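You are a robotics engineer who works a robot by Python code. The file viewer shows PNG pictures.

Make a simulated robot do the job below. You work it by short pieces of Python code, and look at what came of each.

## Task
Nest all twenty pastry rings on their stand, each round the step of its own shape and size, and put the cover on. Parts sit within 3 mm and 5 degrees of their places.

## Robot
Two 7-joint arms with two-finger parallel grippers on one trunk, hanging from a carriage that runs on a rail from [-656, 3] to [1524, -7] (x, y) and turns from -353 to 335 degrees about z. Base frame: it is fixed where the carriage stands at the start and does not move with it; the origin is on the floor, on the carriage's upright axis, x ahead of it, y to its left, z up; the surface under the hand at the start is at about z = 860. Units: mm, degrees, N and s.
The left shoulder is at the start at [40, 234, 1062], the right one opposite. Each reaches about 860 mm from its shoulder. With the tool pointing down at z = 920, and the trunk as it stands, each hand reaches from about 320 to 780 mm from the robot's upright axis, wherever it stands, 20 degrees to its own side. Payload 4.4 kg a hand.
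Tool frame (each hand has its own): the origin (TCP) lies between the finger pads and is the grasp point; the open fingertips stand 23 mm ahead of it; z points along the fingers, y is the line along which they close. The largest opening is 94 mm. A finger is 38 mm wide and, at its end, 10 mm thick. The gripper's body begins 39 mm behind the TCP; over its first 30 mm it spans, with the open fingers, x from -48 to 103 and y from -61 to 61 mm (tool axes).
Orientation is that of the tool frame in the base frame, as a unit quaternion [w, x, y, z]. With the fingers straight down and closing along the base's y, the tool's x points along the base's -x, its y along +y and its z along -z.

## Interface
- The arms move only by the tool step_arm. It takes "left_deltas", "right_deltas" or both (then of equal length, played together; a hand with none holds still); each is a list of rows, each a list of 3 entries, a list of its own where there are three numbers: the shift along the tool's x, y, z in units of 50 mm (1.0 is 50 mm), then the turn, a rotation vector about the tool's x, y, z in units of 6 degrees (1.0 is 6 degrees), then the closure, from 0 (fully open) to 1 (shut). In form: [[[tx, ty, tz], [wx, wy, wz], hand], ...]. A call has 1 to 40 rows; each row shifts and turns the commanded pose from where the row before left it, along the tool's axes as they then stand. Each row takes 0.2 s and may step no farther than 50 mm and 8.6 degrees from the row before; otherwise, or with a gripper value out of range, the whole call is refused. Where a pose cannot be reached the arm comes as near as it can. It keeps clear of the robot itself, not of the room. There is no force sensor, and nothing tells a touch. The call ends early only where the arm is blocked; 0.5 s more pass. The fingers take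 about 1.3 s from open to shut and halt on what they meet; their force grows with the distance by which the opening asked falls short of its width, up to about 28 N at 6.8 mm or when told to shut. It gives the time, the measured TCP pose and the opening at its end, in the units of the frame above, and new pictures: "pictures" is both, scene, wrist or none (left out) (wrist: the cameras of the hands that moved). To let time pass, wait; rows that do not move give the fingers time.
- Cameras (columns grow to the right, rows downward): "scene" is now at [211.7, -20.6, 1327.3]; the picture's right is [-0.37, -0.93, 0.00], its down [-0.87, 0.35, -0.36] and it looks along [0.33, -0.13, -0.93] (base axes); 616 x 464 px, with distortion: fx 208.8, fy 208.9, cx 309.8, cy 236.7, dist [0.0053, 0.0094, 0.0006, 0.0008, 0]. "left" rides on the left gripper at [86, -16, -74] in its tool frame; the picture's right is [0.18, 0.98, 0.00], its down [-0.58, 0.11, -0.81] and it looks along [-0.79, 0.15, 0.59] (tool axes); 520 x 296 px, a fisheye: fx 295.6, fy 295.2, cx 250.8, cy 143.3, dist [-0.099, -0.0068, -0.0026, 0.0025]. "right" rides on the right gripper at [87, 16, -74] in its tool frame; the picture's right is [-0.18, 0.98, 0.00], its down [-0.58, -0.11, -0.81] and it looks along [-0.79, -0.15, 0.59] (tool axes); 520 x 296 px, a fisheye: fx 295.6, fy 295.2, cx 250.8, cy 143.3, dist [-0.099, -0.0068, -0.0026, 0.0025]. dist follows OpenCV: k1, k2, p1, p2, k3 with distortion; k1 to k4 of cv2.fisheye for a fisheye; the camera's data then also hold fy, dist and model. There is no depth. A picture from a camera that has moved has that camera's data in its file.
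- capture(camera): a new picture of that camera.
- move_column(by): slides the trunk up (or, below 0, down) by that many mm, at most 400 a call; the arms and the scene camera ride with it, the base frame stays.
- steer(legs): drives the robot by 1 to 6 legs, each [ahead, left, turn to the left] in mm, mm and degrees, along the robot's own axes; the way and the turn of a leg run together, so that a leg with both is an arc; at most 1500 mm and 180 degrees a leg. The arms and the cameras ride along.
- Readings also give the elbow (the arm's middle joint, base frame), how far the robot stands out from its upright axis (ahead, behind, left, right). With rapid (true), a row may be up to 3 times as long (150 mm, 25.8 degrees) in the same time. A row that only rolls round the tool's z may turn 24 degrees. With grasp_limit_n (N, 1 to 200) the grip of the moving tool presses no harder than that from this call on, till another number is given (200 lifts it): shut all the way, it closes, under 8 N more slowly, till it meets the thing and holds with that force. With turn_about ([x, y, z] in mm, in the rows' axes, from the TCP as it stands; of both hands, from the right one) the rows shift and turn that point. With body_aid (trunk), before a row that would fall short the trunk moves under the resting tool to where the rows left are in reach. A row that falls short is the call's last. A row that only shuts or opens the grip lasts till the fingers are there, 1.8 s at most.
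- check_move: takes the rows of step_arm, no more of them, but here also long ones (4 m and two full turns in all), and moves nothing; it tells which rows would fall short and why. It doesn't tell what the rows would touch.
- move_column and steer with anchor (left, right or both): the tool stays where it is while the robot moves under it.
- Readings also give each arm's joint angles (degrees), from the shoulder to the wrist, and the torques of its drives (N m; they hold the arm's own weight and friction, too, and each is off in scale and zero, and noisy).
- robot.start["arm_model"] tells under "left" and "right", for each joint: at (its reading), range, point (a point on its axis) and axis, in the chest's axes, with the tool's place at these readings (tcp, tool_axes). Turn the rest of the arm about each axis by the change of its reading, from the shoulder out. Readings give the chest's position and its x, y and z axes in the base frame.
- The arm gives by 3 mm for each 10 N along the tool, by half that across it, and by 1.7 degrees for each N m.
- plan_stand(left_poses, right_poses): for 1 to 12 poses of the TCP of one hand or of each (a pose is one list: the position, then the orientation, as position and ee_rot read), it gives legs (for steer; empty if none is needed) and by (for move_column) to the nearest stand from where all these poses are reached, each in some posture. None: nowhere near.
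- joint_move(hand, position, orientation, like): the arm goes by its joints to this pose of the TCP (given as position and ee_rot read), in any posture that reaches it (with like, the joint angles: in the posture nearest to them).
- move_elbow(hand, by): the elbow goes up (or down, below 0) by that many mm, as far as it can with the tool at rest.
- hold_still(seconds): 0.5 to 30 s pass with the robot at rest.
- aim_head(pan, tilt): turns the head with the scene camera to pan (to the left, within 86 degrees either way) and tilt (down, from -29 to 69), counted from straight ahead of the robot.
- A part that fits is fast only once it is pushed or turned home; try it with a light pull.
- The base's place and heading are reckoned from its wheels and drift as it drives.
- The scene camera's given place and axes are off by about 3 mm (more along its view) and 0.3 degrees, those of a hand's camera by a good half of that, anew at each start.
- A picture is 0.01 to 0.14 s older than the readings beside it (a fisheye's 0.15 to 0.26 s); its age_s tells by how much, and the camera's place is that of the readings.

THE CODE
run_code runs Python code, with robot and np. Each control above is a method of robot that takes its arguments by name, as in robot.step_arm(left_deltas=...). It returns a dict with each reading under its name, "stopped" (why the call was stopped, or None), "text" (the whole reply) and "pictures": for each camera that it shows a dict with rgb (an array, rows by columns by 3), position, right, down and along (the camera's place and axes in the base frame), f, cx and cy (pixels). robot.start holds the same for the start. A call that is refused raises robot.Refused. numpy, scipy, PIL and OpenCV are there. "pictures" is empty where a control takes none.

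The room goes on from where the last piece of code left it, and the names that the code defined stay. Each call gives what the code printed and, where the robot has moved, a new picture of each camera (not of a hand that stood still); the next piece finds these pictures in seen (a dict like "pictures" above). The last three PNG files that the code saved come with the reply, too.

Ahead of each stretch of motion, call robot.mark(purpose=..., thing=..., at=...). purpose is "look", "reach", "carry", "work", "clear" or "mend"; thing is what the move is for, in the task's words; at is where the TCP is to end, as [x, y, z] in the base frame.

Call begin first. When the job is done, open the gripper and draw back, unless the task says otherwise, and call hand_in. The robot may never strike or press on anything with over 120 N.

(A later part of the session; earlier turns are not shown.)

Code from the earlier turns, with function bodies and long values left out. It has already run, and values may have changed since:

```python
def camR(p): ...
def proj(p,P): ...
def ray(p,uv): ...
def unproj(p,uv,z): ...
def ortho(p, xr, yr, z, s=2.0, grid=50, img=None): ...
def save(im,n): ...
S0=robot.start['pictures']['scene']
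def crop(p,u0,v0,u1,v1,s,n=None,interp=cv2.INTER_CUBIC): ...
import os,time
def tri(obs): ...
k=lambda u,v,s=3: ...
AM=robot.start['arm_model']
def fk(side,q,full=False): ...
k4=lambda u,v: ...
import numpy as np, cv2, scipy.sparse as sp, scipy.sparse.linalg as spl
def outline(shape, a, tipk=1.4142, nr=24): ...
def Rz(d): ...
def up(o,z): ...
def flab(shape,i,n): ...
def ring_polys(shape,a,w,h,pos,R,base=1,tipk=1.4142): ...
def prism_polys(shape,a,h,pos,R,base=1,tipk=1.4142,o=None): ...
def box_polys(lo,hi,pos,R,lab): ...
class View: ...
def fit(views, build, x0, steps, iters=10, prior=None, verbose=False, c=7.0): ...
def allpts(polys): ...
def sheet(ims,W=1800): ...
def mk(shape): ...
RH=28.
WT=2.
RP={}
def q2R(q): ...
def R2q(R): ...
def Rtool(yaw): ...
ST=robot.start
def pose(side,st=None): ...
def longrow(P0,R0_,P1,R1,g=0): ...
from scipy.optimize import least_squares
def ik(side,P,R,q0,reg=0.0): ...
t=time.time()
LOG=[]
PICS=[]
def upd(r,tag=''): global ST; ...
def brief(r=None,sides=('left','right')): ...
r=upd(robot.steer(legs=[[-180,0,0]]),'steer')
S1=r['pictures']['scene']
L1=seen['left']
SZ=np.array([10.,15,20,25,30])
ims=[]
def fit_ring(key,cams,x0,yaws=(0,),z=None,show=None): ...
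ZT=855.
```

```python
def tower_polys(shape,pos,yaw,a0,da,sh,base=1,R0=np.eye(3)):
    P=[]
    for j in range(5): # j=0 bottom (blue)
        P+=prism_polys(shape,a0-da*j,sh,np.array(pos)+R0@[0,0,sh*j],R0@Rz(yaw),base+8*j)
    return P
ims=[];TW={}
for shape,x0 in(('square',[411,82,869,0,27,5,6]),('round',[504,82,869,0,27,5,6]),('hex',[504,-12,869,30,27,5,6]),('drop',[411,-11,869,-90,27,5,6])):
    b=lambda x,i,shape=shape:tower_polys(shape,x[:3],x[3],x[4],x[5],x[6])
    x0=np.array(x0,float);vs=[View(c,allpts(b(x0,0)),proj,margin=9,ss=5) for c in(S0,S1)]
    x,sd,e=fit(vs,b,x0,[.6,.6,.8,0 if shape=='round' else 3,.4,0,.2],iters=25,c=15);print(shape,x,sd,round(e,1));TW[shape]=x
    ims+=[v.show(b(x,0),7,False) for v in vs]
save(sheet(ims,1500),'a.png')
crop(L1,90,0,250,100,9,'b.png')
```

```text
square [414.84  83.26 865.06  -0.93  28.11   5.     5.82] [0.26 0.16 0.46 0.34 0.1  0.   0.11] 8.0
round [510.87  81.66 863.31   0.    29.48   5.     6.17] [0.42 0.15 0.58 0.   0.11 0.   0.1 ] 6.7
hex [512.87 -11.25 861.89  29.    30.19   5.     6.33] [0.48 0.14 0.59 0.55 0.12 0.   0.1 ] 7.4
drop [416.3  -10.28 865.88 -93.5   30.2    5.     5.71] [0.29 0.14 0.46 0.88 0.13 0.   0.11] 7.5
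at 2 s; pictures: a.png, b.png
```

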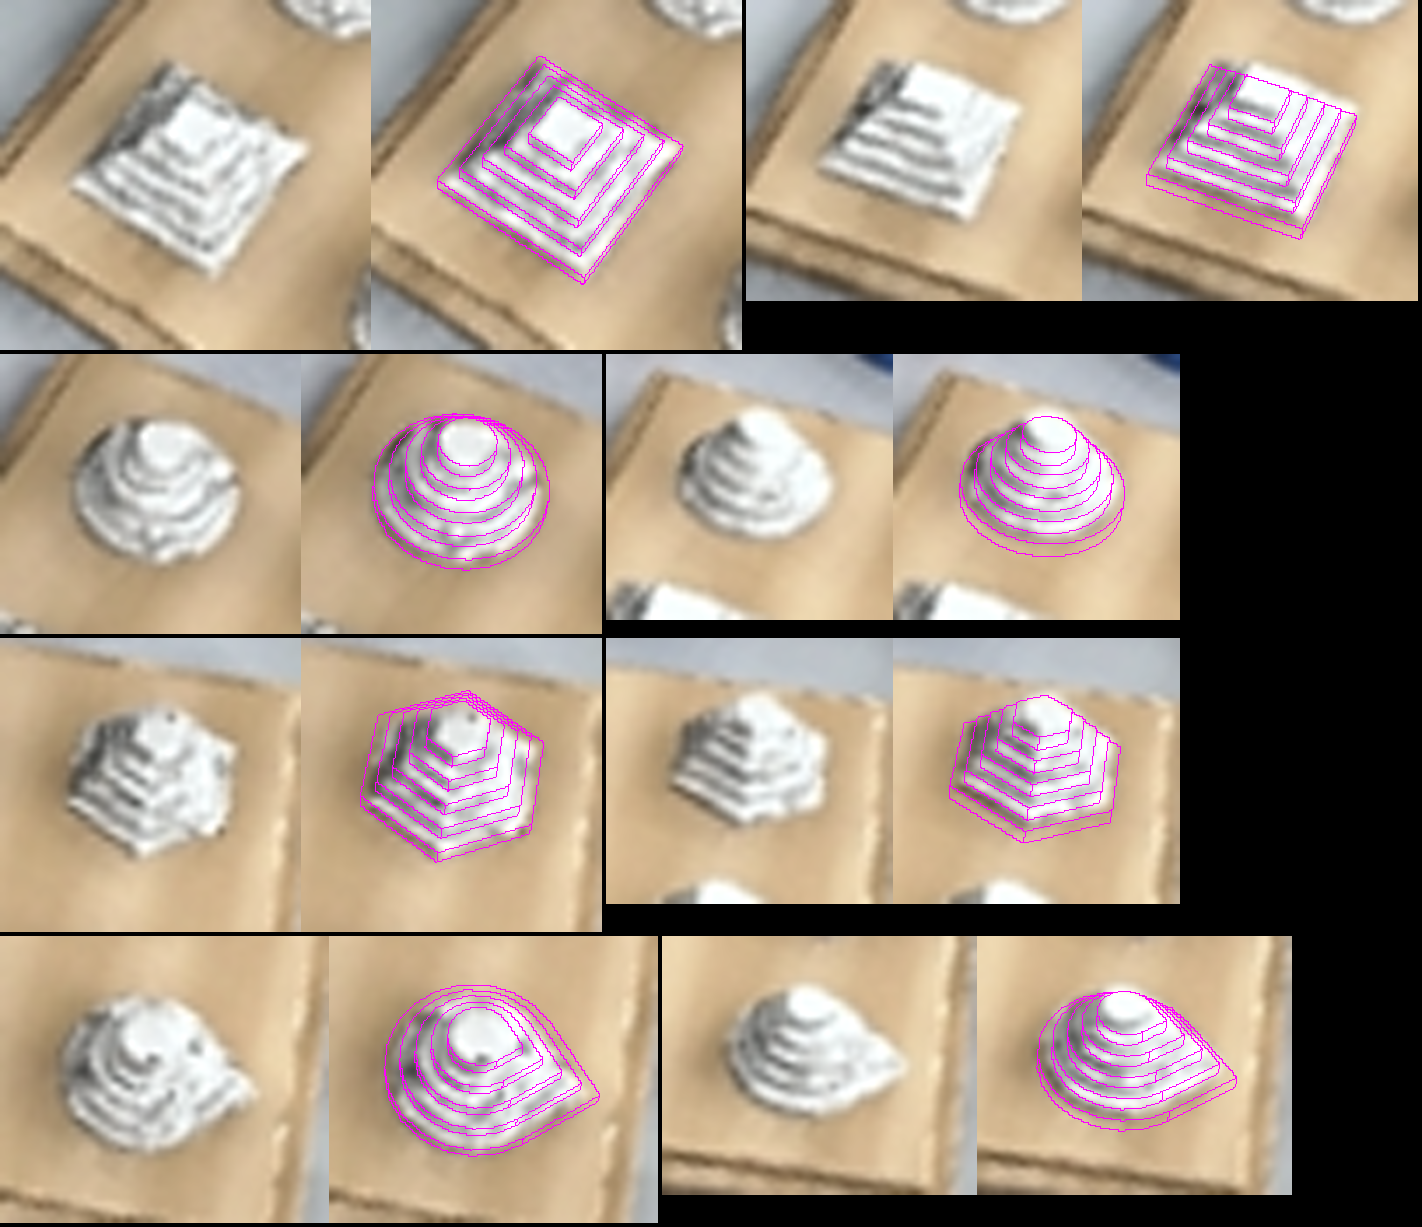

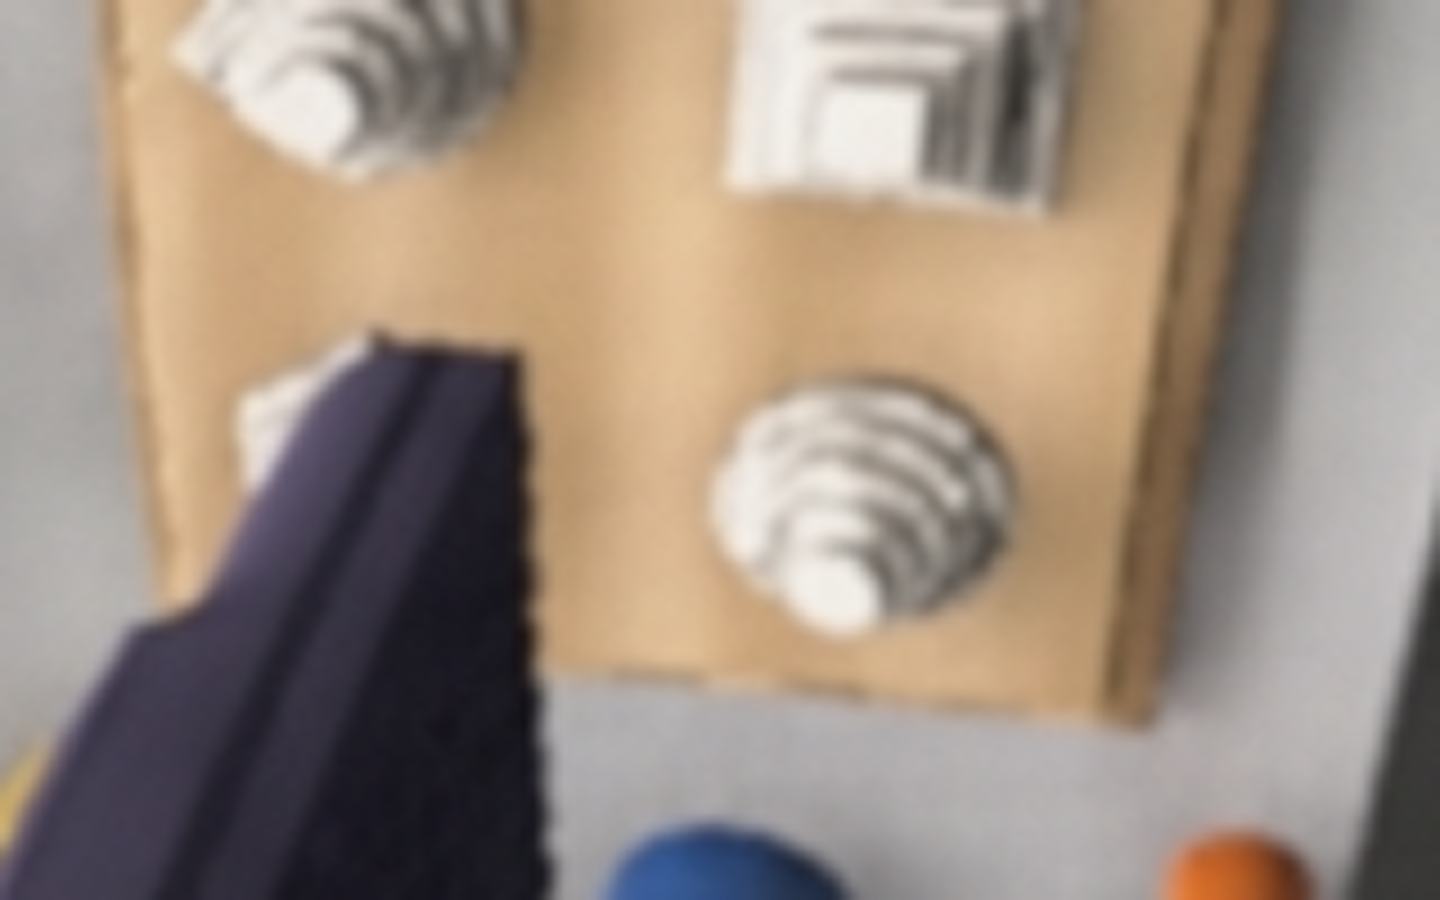

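```python
RH=30.
def yawof(R): return np.degrees(np.arctan2(-R[1,0],-R[0,0]))
def wrap(a,p=360): return (a+p/2)%p-p/2
def clos(w): return float(np.clip(1-w/94.,0,1))
GR={'left':0.,'right':0.}
def smooth_path(pts,rad=30.):
    pts=[np.array(p,float) for p in pts];out=[pts[0]]
    for i in range(1,len(pts)-1):
        a,b,c=pts[i-1],pts[i],pts[i+1];la,lc=np.linalg.norm(b-a),np.linalg.norm(c-b)
        if la<1e-6 or lc<1e-6: continue
        ra=min(rad,la*(1 if i==1 else .5));rc=min(rad,lc*(1 if i==len(pts)-2 else .5))
        p,q=b+(a-b)/la*ra,b+(c-b)/lc*rc
        for t in np.linspace(0,1,12): out.append((1-t)**2*p+2*t*(1-t)*b+t*t*q)
    out.append(pts[-1]);out=np.array(out);s=np.r_[0,np.cumsum(np.linalg.norm(np.diff(out,axis=0),axis=1))];return out,s
def profile(n,ramp=2.5):
    t=np.arange(n)+.5;v=np.minimum(1,np.minimum(t,n-t)/ramp+.08);return np.cumsum(v)/v.sum()
def plan(side,pts,dyaw,g=None,vmax=45.,rad=30.,turn=(0,1),gwin=(0,1),nmin=2,level=True):
    """pts: waypoints after the present pose; returns rows and poses"""
    P0,R0_=pose(side);path,s=smooth_path([P0]+list(pts),rad);y0=yawof(R0_);g0=GR[side];g=g0 if g is None else g
    for n in range(nmin,80):
        u=profile(n);P=np.stack([np.interp(u*s[-1],s,path[:,k]) for k in range(3)],1)
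        f=np.clip((u-turn[0])/(turn[1]-turn[0]),0,1);Y=dyaw*f
        if np.linalg.norm(np.diff(np.vstack([P0,P]),axis=0),axis=1).max()<=vmax and np.abs(np.diff(np.r_[0,Y])).max()<=8.3:break
    G=np.where(u>=gwin[0],g,g0) if gwin[0]>0 else np.full(n,g)
    rows=[];Pp=P0;Rp=Rtool(y0)
    for i in range(n):
        Rn=Rtool(y0+Y[i]);rows.append(longrow(Pp,Rp,P[i],Rn,float(G[i])));Pp,Rp=P[i],Rn
    return [[[float(a) for a in r[0]],[float(a) for a in r[1]],r[2]] for r in rows]
def run(tag,left=None,right=None,pics='both',check=True,**kw):
    d={}
    n=max(len(left or []),len(right or []))
    for s,rows in(('left',left),('right',right)):
        if rows: d[s+'_deltas']=rows+[[[0,0,0],[0,0,0],rows[-1][2]]]*(n-len(rows))
    if check:
        c=robot.check_move(**d)
        if 'every row' not in c['text']: raise Exception(c['text'])
    r=upd(robot.step_arm(**d,**kw),tag)
    for s,rows in(('left',left),('right',right)):
        if rows:GR[s]=rows[-1][2]
    if 'short' in r['text'] or r['stopped']:print(r['text'][:400])
    return r
def snap(c,tag):
    p=robot.capture(camera=c)['pictures'][c];p['tag']=tag;p['cam']=c;p['st']=LOG[-1][1];PICS.append(p);return p
robot.mark(purpose='reach',thing='red square ring',at=[305,0,947])
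upd(robot.move_column(by=150,anchor='left'),'column');brief()
P0,R0_=pose('left')
rows=plan('left',[[305,0,990],[305,0,947]],19-yawof(R0_),clos(50),rad=60);print(len(rows))
run('hover red square',left=rows);brief()
H=snap('left','hover');crop(H,0,0,520,296,3,'a.png');
```

```text
t 4.9 base [-185.8, 3.9, -0.1] chest [-184.4, 1.8, 1211.4] out [623.0, 94.0, 503.0, 489.0]
left [305.6, 145.5, 1172.7] yaw 0.1 tilt [-0.    0.11] w 94.2 elbow [172.1, 430.4, 1260.8] q [97.1, 36.3, -79.3, 105.3, 99.7, -102.8, 70.6]
right [382.6, -229.4, 1334.3] yaw 0.1 tilt [0. 0.] w 93.9 elbow [152.3, -414.6, 1349.5] q [114.0, 33.4, -82.4, 73.6, 104.5, -115.2, 44.7]
9
t 7.8 base [-185.8, 3.9, -0.1] chest [-184.5, 1.8, 1211.0] out [623.0, 94.0, 370.0, 489.0]
left [306.3, -1.0, 948.1] yaw 19.0 tilt [-0.04  0.23] w 50.1 elbow [216.7, 311.1, 1138.6] q [78.6, 16.2, -91.7, 94.8, 78.7, -86.2, 98.2]
right [382.3, -229.5, 1334.8] yaw 0.1 tilt [0.11 0.  ] w 93.9 elbow [153.2, -413.7, 1349.5] q [114.1, 33.4, -82.5, 73.5, 104.6, -115.2, 44.7]
at 8 s; pictures: scene, right, left, a.png
```

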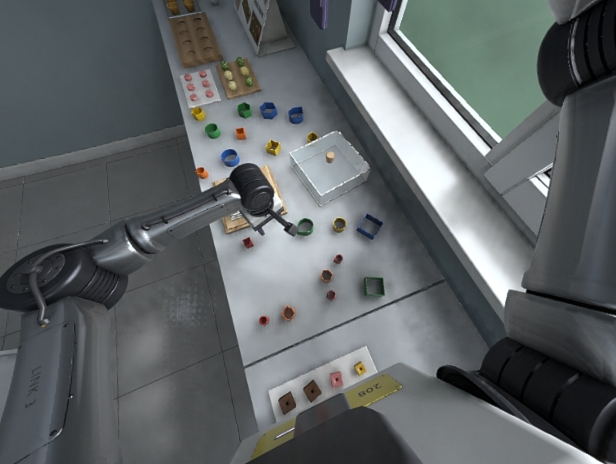

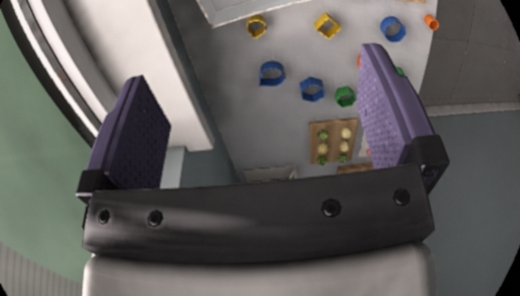

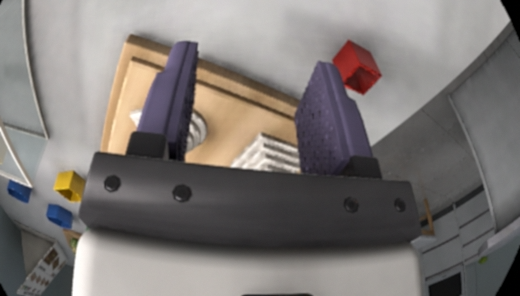

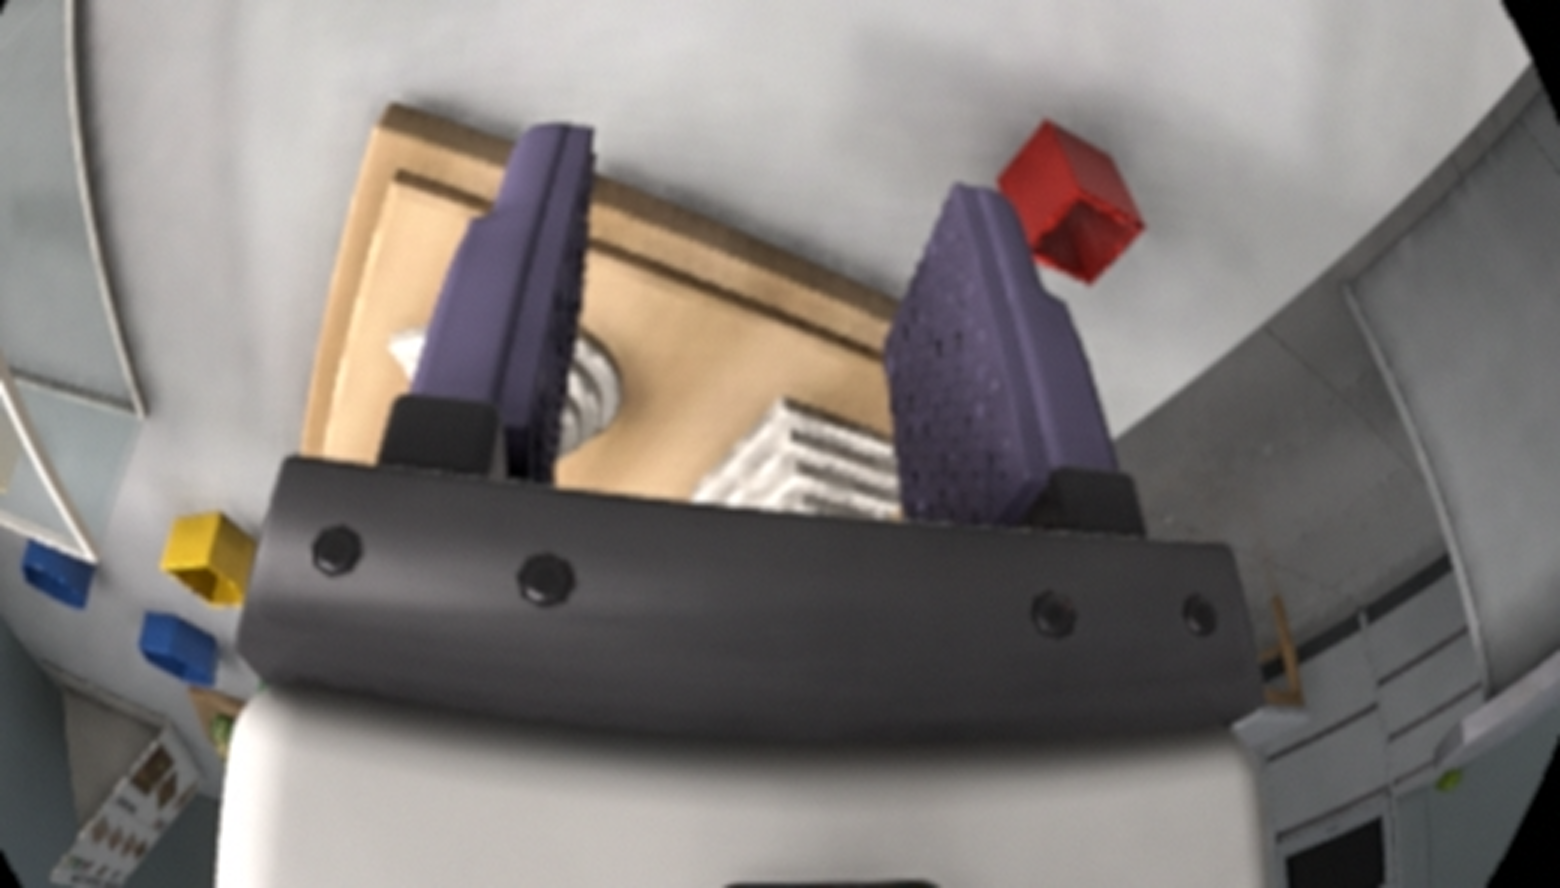

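```python
S2=seen['scene']
print({k:v for k,v in S2.items() if k!='rgb'});print({k:v for k,v in H.items() if k not in('rgb','st')})
def overlay(p,s=3,extra=()):
    im=crop(p,0,0,p['rgb'].shape[1],p['rgb'].shape[0],s)
    for key,x in RP.items():
        uv=(proj(p,np.array([[x[0],x[1],ZT],[x[0],x[1],ZT+RH]]))+.5)*s
        if uv.min()>-1000: cv2.line(im,tuple(uv[0].astype(int)),tuple(uv[1].astype(int)),(255,0,255),2);cv2.circle(im,tuple(uv[1].astype(int)),3,(255,255,0),-1)
    for e in extra:
        uv=(proj(p,np.array(e))+.5)*s;cv2.drawMarker(im,tuple(uv.astype(int)),(0,255,255),cv2.MARKER_CROSS,14,2)
    return im
P,R=pose('left');ex=[P+R@[0,25,23],P+R@[0,-25,23],P-R[:,2]*162]
save(overlay(S2,3,ex),'a.png');save(overlay(H,3,ex),'b.png')
print(fk('left',ST['left_joint angles'])[0]+ST['chest position'])
```

```text
{'position': array([  26.5,  -18.8, 1477.5]), 'right': array([-0.37, -0.93, -0.  ]), 'down': array([-0.87,  0.35, -0.36]), 'along': array([ 0.33, -0.13, -0.93]), 'f': 208.8, 'cx': 309.8, 'cy': 236.7, 'fy': 208.9, 'dist': array([0.01, 0.01, 0.  , 0.  , 0.  ]), 'model': 'radial', 'age_s': 0.049}
{'position': array([ 229. ,  -46.7, 1022.1]), 'right': array([-0.49,  0.87,  0.  ]), 'down': array([0.52, 0.29, 0.81]), 'along': array([ 0.7 ,  0.4 , -0.59]), 'f': 295.6, 'cx': 250.8, 'cy': 143.3, 'fy': 295.2, 'dist': array([-0.1 , -0.01, -0.  ,  0.  ]), 'model': 'fisheye', 'age_s': 0.201, 'tag': 'hover', 'cam': 'left'}
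[307.36  -1.86 946.98]
at 8 s; pictures: a.png, b.png
```

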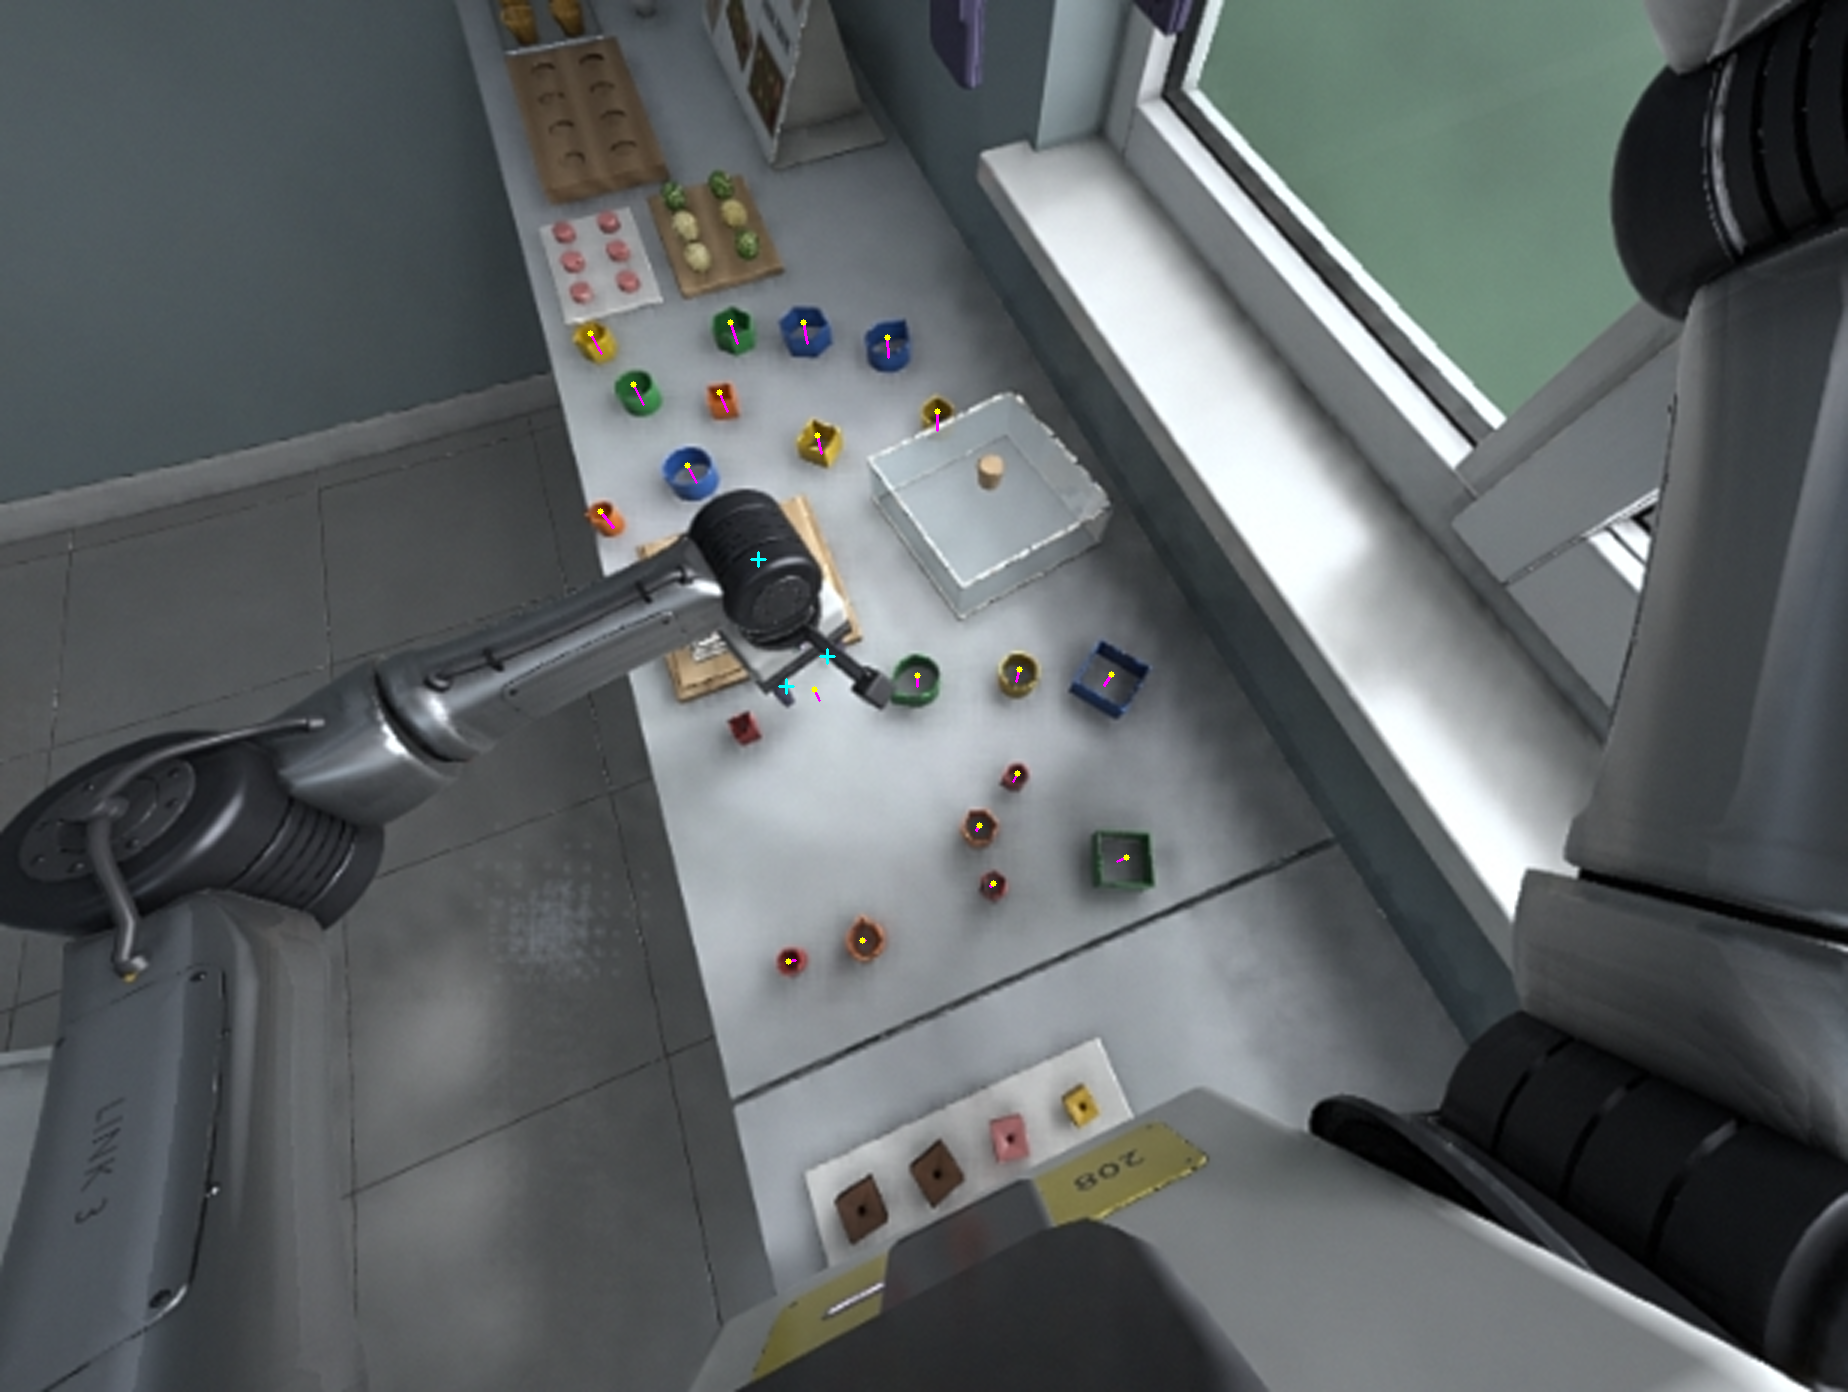

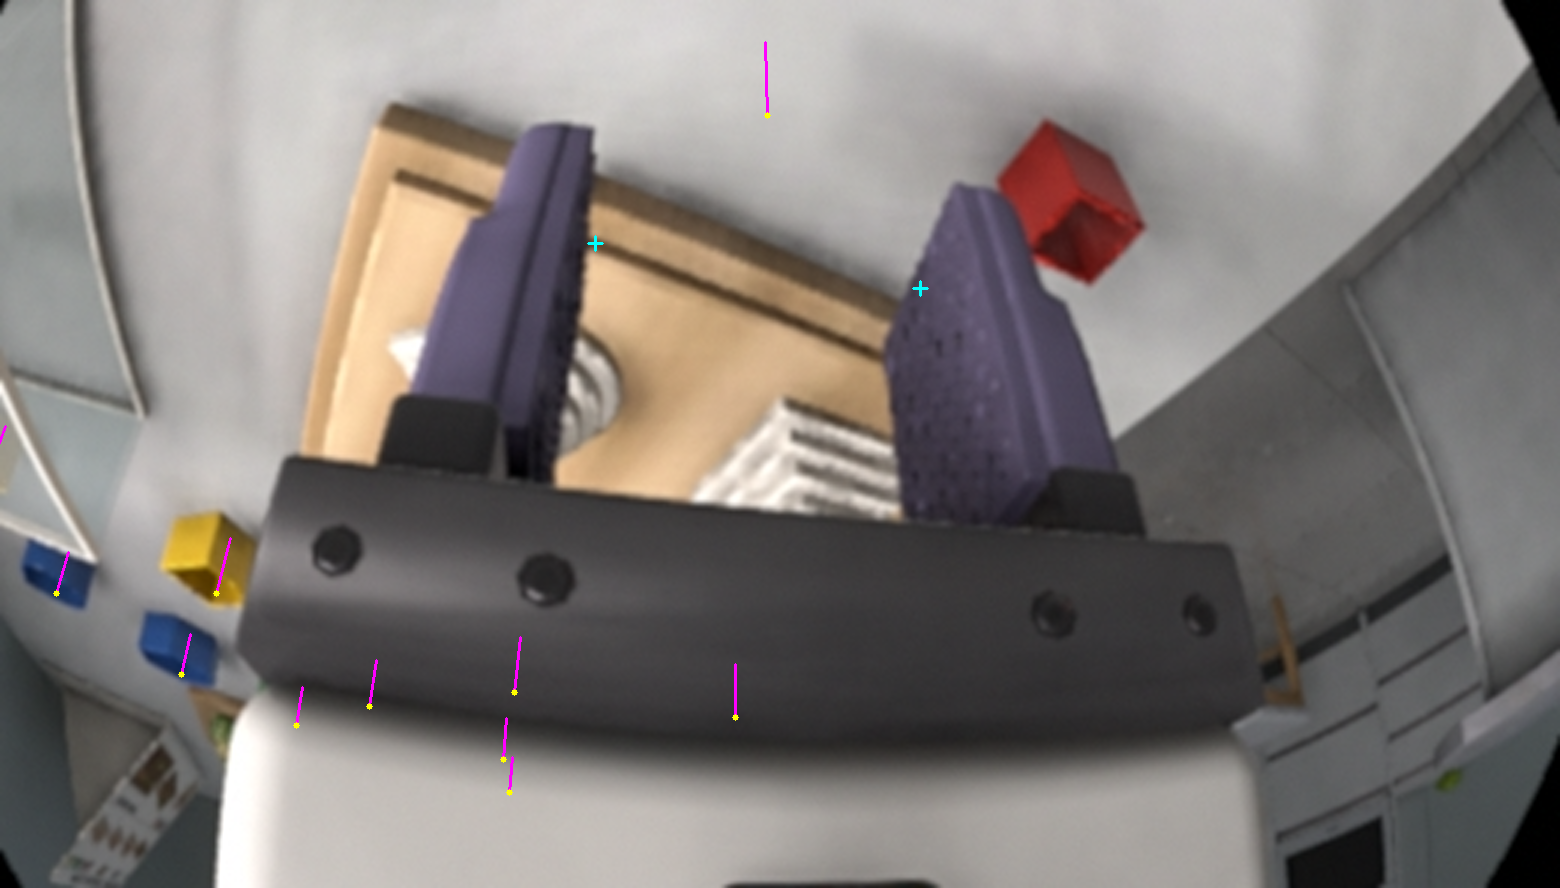

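```python
def hand_polys(side,st,w=None,lab=900):
    P,R=pose(side,st);w=st[side+'_gripper_width'] if w is None else w;out=[]
    for sg in(1,-1):
        for lo,hi in(((-19,w/2,-30),(19,w/2+10,23)),((-19,w/2,-40),(19,w/2+14,2))):
            y=sorted([sg*lo[1],sg*hi[1]]);out+=box_polys((lo[0],y[0],lo[2]),(hi[0],y[1],hi[2]),P,R,lab)
    out+=box_polys((-25,-58,-69),(25,58,-39),P,R,lab)
    return out
print(unproj(S2,k(743,727),870),unproj(H,k(1088,236),885))
key=('square',0);hp=hand_polys('left',H['st'])
ims=[]
x0=np.array([*unproj(H,k(1088,236),885)[:2],855,5,10,30,2])
b=lambda x,i: mk('square')(x,i)+hp
v=View(H,allpts(b(x0,0)),proj,margin=14,ss=3)
x,sd,e=fit([v],b,x0,[.3,.3,0,1.5,.2,.3,.15],iters=25);print(x,sd,e);ims.append(v.show(b(x,0),6))
print(fit_ring(key,[S2],x,show=ims))
v2=View(H,allpts([(p,1) for p,l in hp[:24]]),proj,margin=14,ss=2);ims.append(v2.show([(p,1+i) for i,(p,l) in enumerate(hp)],3,False))
save(sheet(ims,1800),'a.png');xr=x
```

```text
[298.13  81.03 870.  ] [293.82  73.74 885.  ]
[296.32  76.39 855.     4.85  10.75  26.97   2.13] [0.03 0.04 0.   0.1  0.02 0.06 0.05] 2.4276362881838938
(array([294.94,  79.81, 855.  ,   3.49]), np.float64(4.1822131951729995))
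at 8 s; pictures: a.png
```

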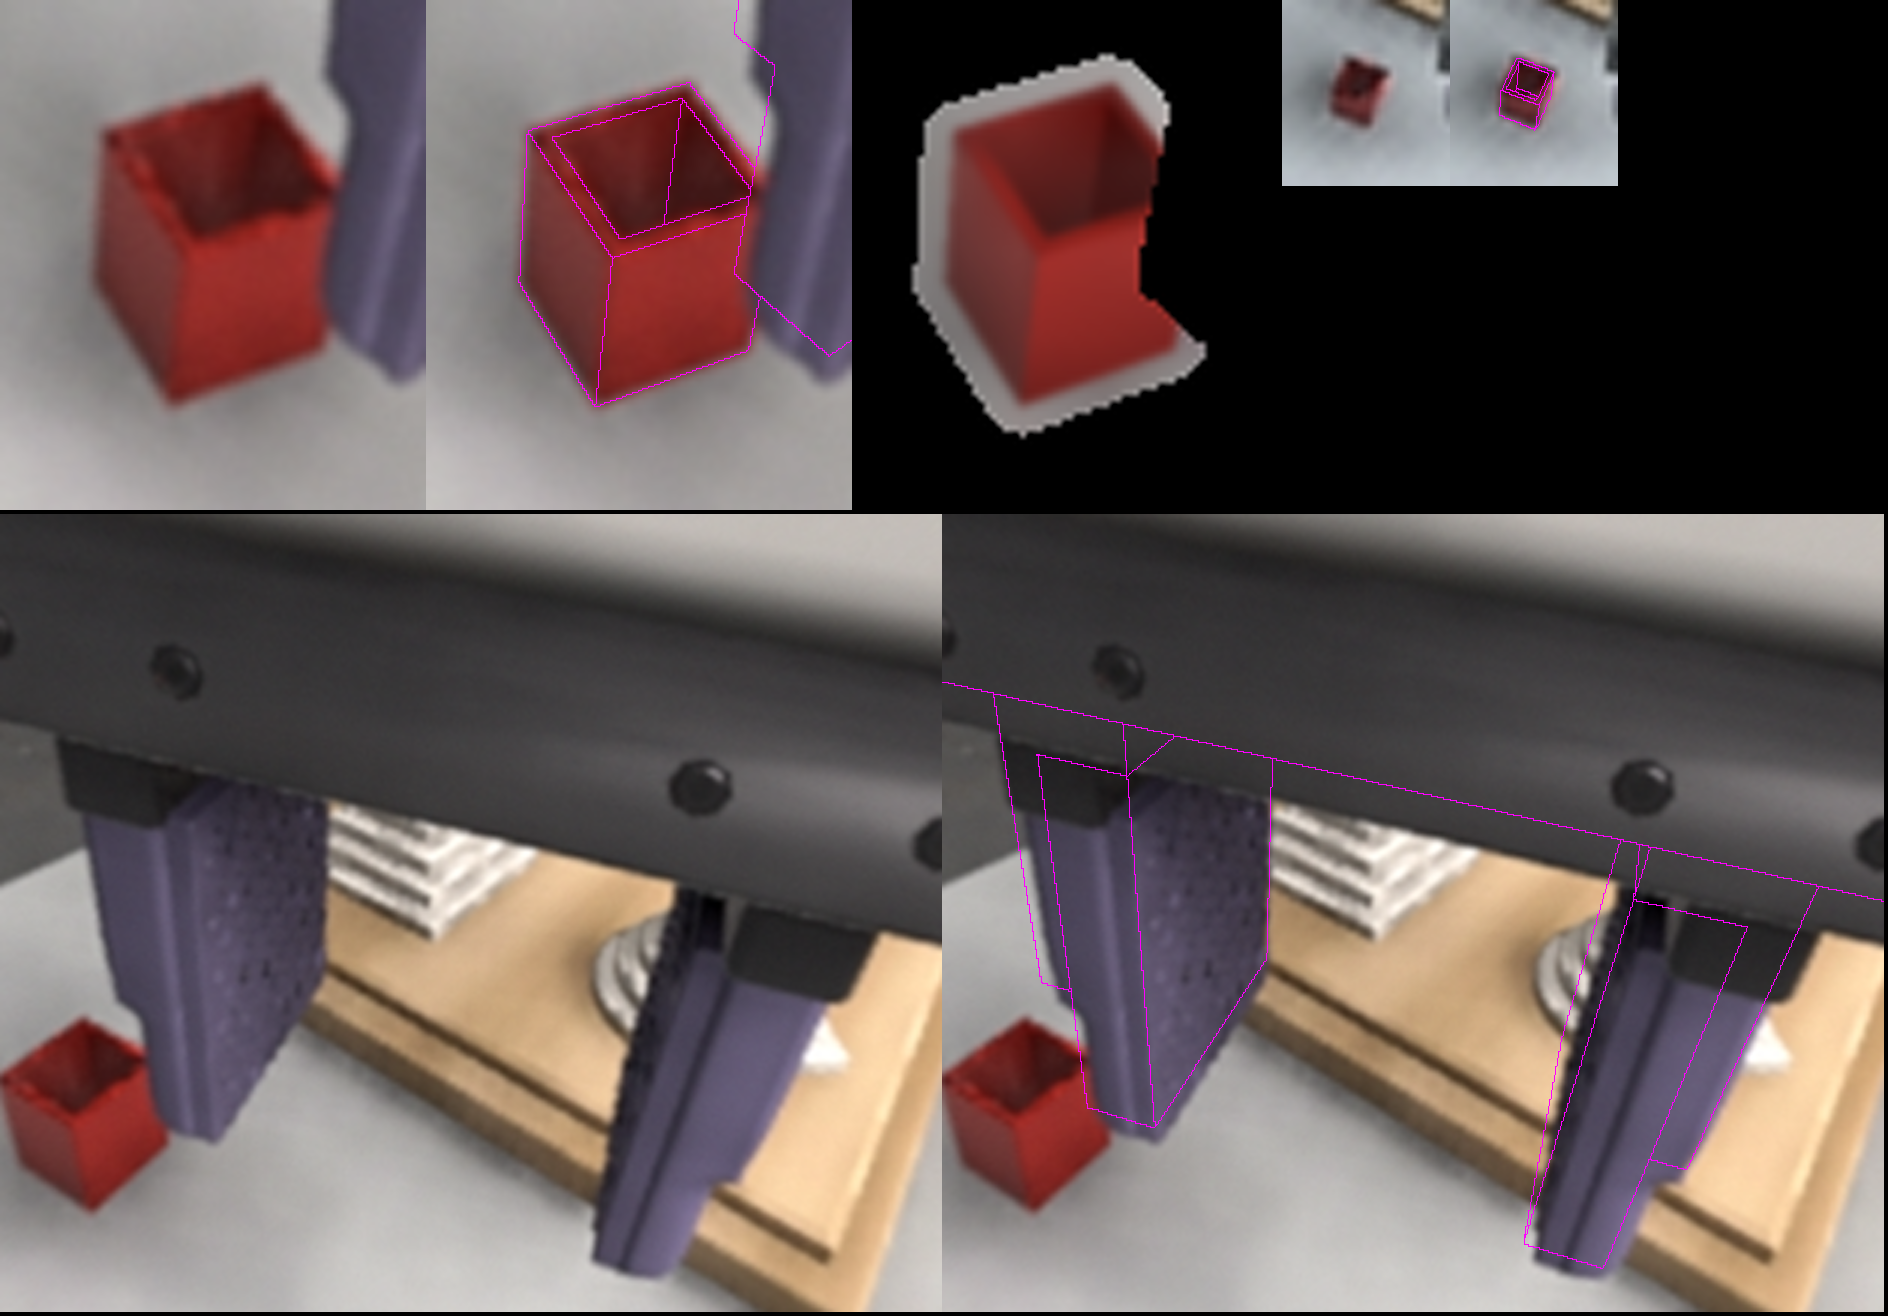

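```python
def hand_polys(side,st,w=None,lab=900):
    P,R=pose(side,st);w=st[side+'_gripper_width'] if w is None else w;out=[]
    for sg in(1,-1):
        for lo,hi in(((-19,w/2,-30),(19,w/2+10,24)),((-19,w/2,-40),(19,w/2+14,4))):
            y=sorted([sg*lo[1],sg*hi[1]]);out+=box_polys((lo[0],y[0],lo[2]),(hi[0],y[1],hi[2]),P,R,lab)
    out+=box_polys((-25,-58,-69),(25,58,-36),P,R,lab)
    return out
RP['square',0]=xr[:4].copy()
robot.mark(purpose='reach',thing='red square ring',at=[296,76.5,888])
rows=plan('left',[[296.3,76.5,940],[296.3,76.5,888]],5-19,rad=22,turn=(0,.6),vmax=35);print(len(rows))
run('down red square',left=rows);brief(sides=['left'])
G0=snap('left','at ring');crop(G0,0,0,520,296,3,'a.png');
```

```text
6
t 9.6 base [-185.8, 3.9, -0.1] chest [-185.2, 1.6, 1209.8] out [623.0, 94.0, 444.0, 488.0]
left [296.7, 76.5, 888.7] yaw 5.0 tilt [0.22 0.24] w 50.1 elbow [193.2, 378.2, 1115.7] q [75.4, 27.0, -96.8, 101.0, 74.2, -79.6, 81.3]
at 10 s; pictures: scene, left, a.png
```

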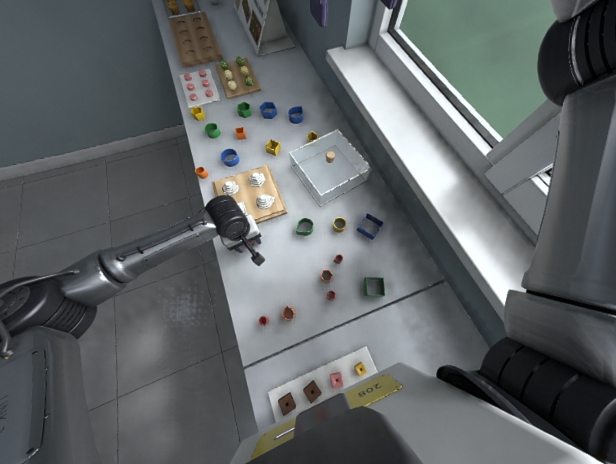

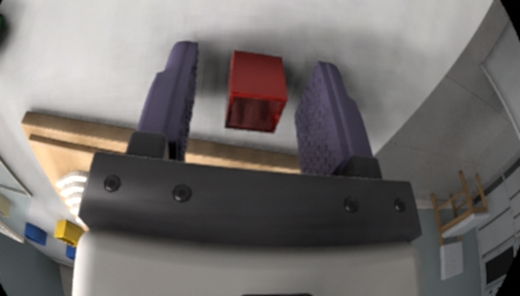

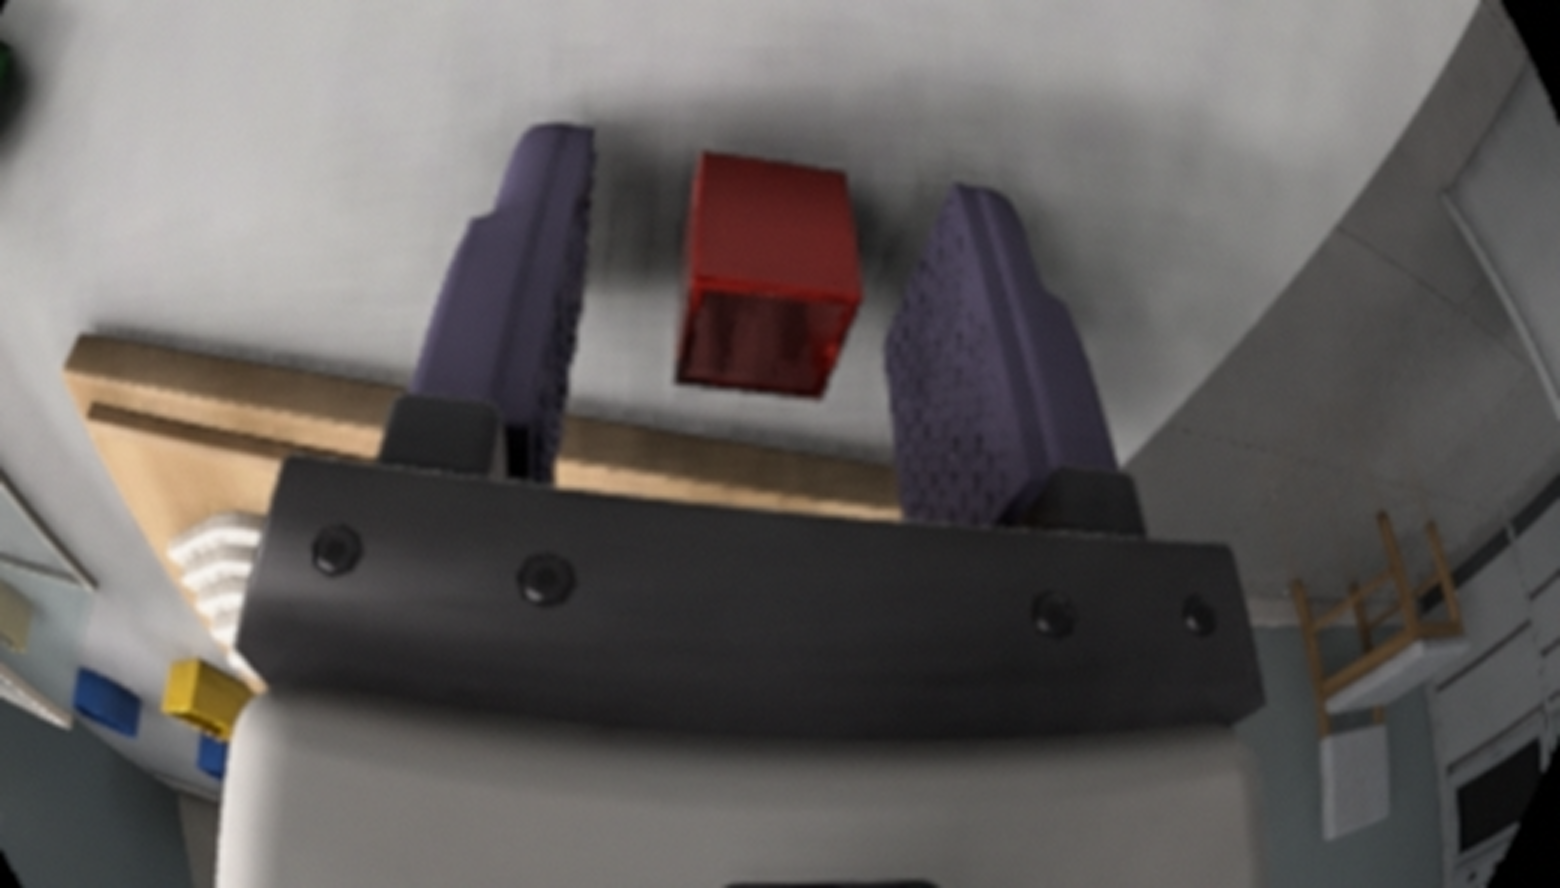

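```python
cams=[H,G0];hps=[hand_polys('left',c['st']) for c in cams]
b=lambda x,i: mk('square')(x,i)+hps[i]
x0=xr.copy();vs=[View(c,allpts(b(x0,0)),proj,margin=14,ss=3) for c in cams]
x,sd,e=fit(vs,b,x0,[.3,.3,.3,1.5,.2,.3,.15],iters=25);print(x,sd,e);ims=[v.show(b(x,i),6) for i,v in enumerate(vs)]
save(sheet(ims,1800),'a.png')
def grip(side,limit=12,tag='grip'):
    return run(tag,**{side:[[[0,0,0],[0,0,0],1.0]]},check=False,grasp_limit_n=limit)
grip('left');brief(sides=['left'])
G1=snap('left','gripped');crop(G1,160,0,360,180,7,'b.png');
```

```text
[296.41  76.12 856.31   5.46  10.75  27.1    1.81] [0.03 0.02 0.04 0.05 0.01 0.03 0.02] 2.5900061446418503
t 12.1 base [-185.8, 3.9, -0.1] chest [-185.3, 1.7, 1209.8] out [623.0, 94.0, 445.0, 488.0]
left [296.6, 76.5, 889.4] yaw 5.0 tilt [0.11 0.12] w 21.6 elbow [193.9, 378.4, 1115.3] q [75.3, 27.1, -96.7, 101.0, 74.3, -79.7, 81.2]
at 12 s; pictures: scene, left, a.png, b.png
```

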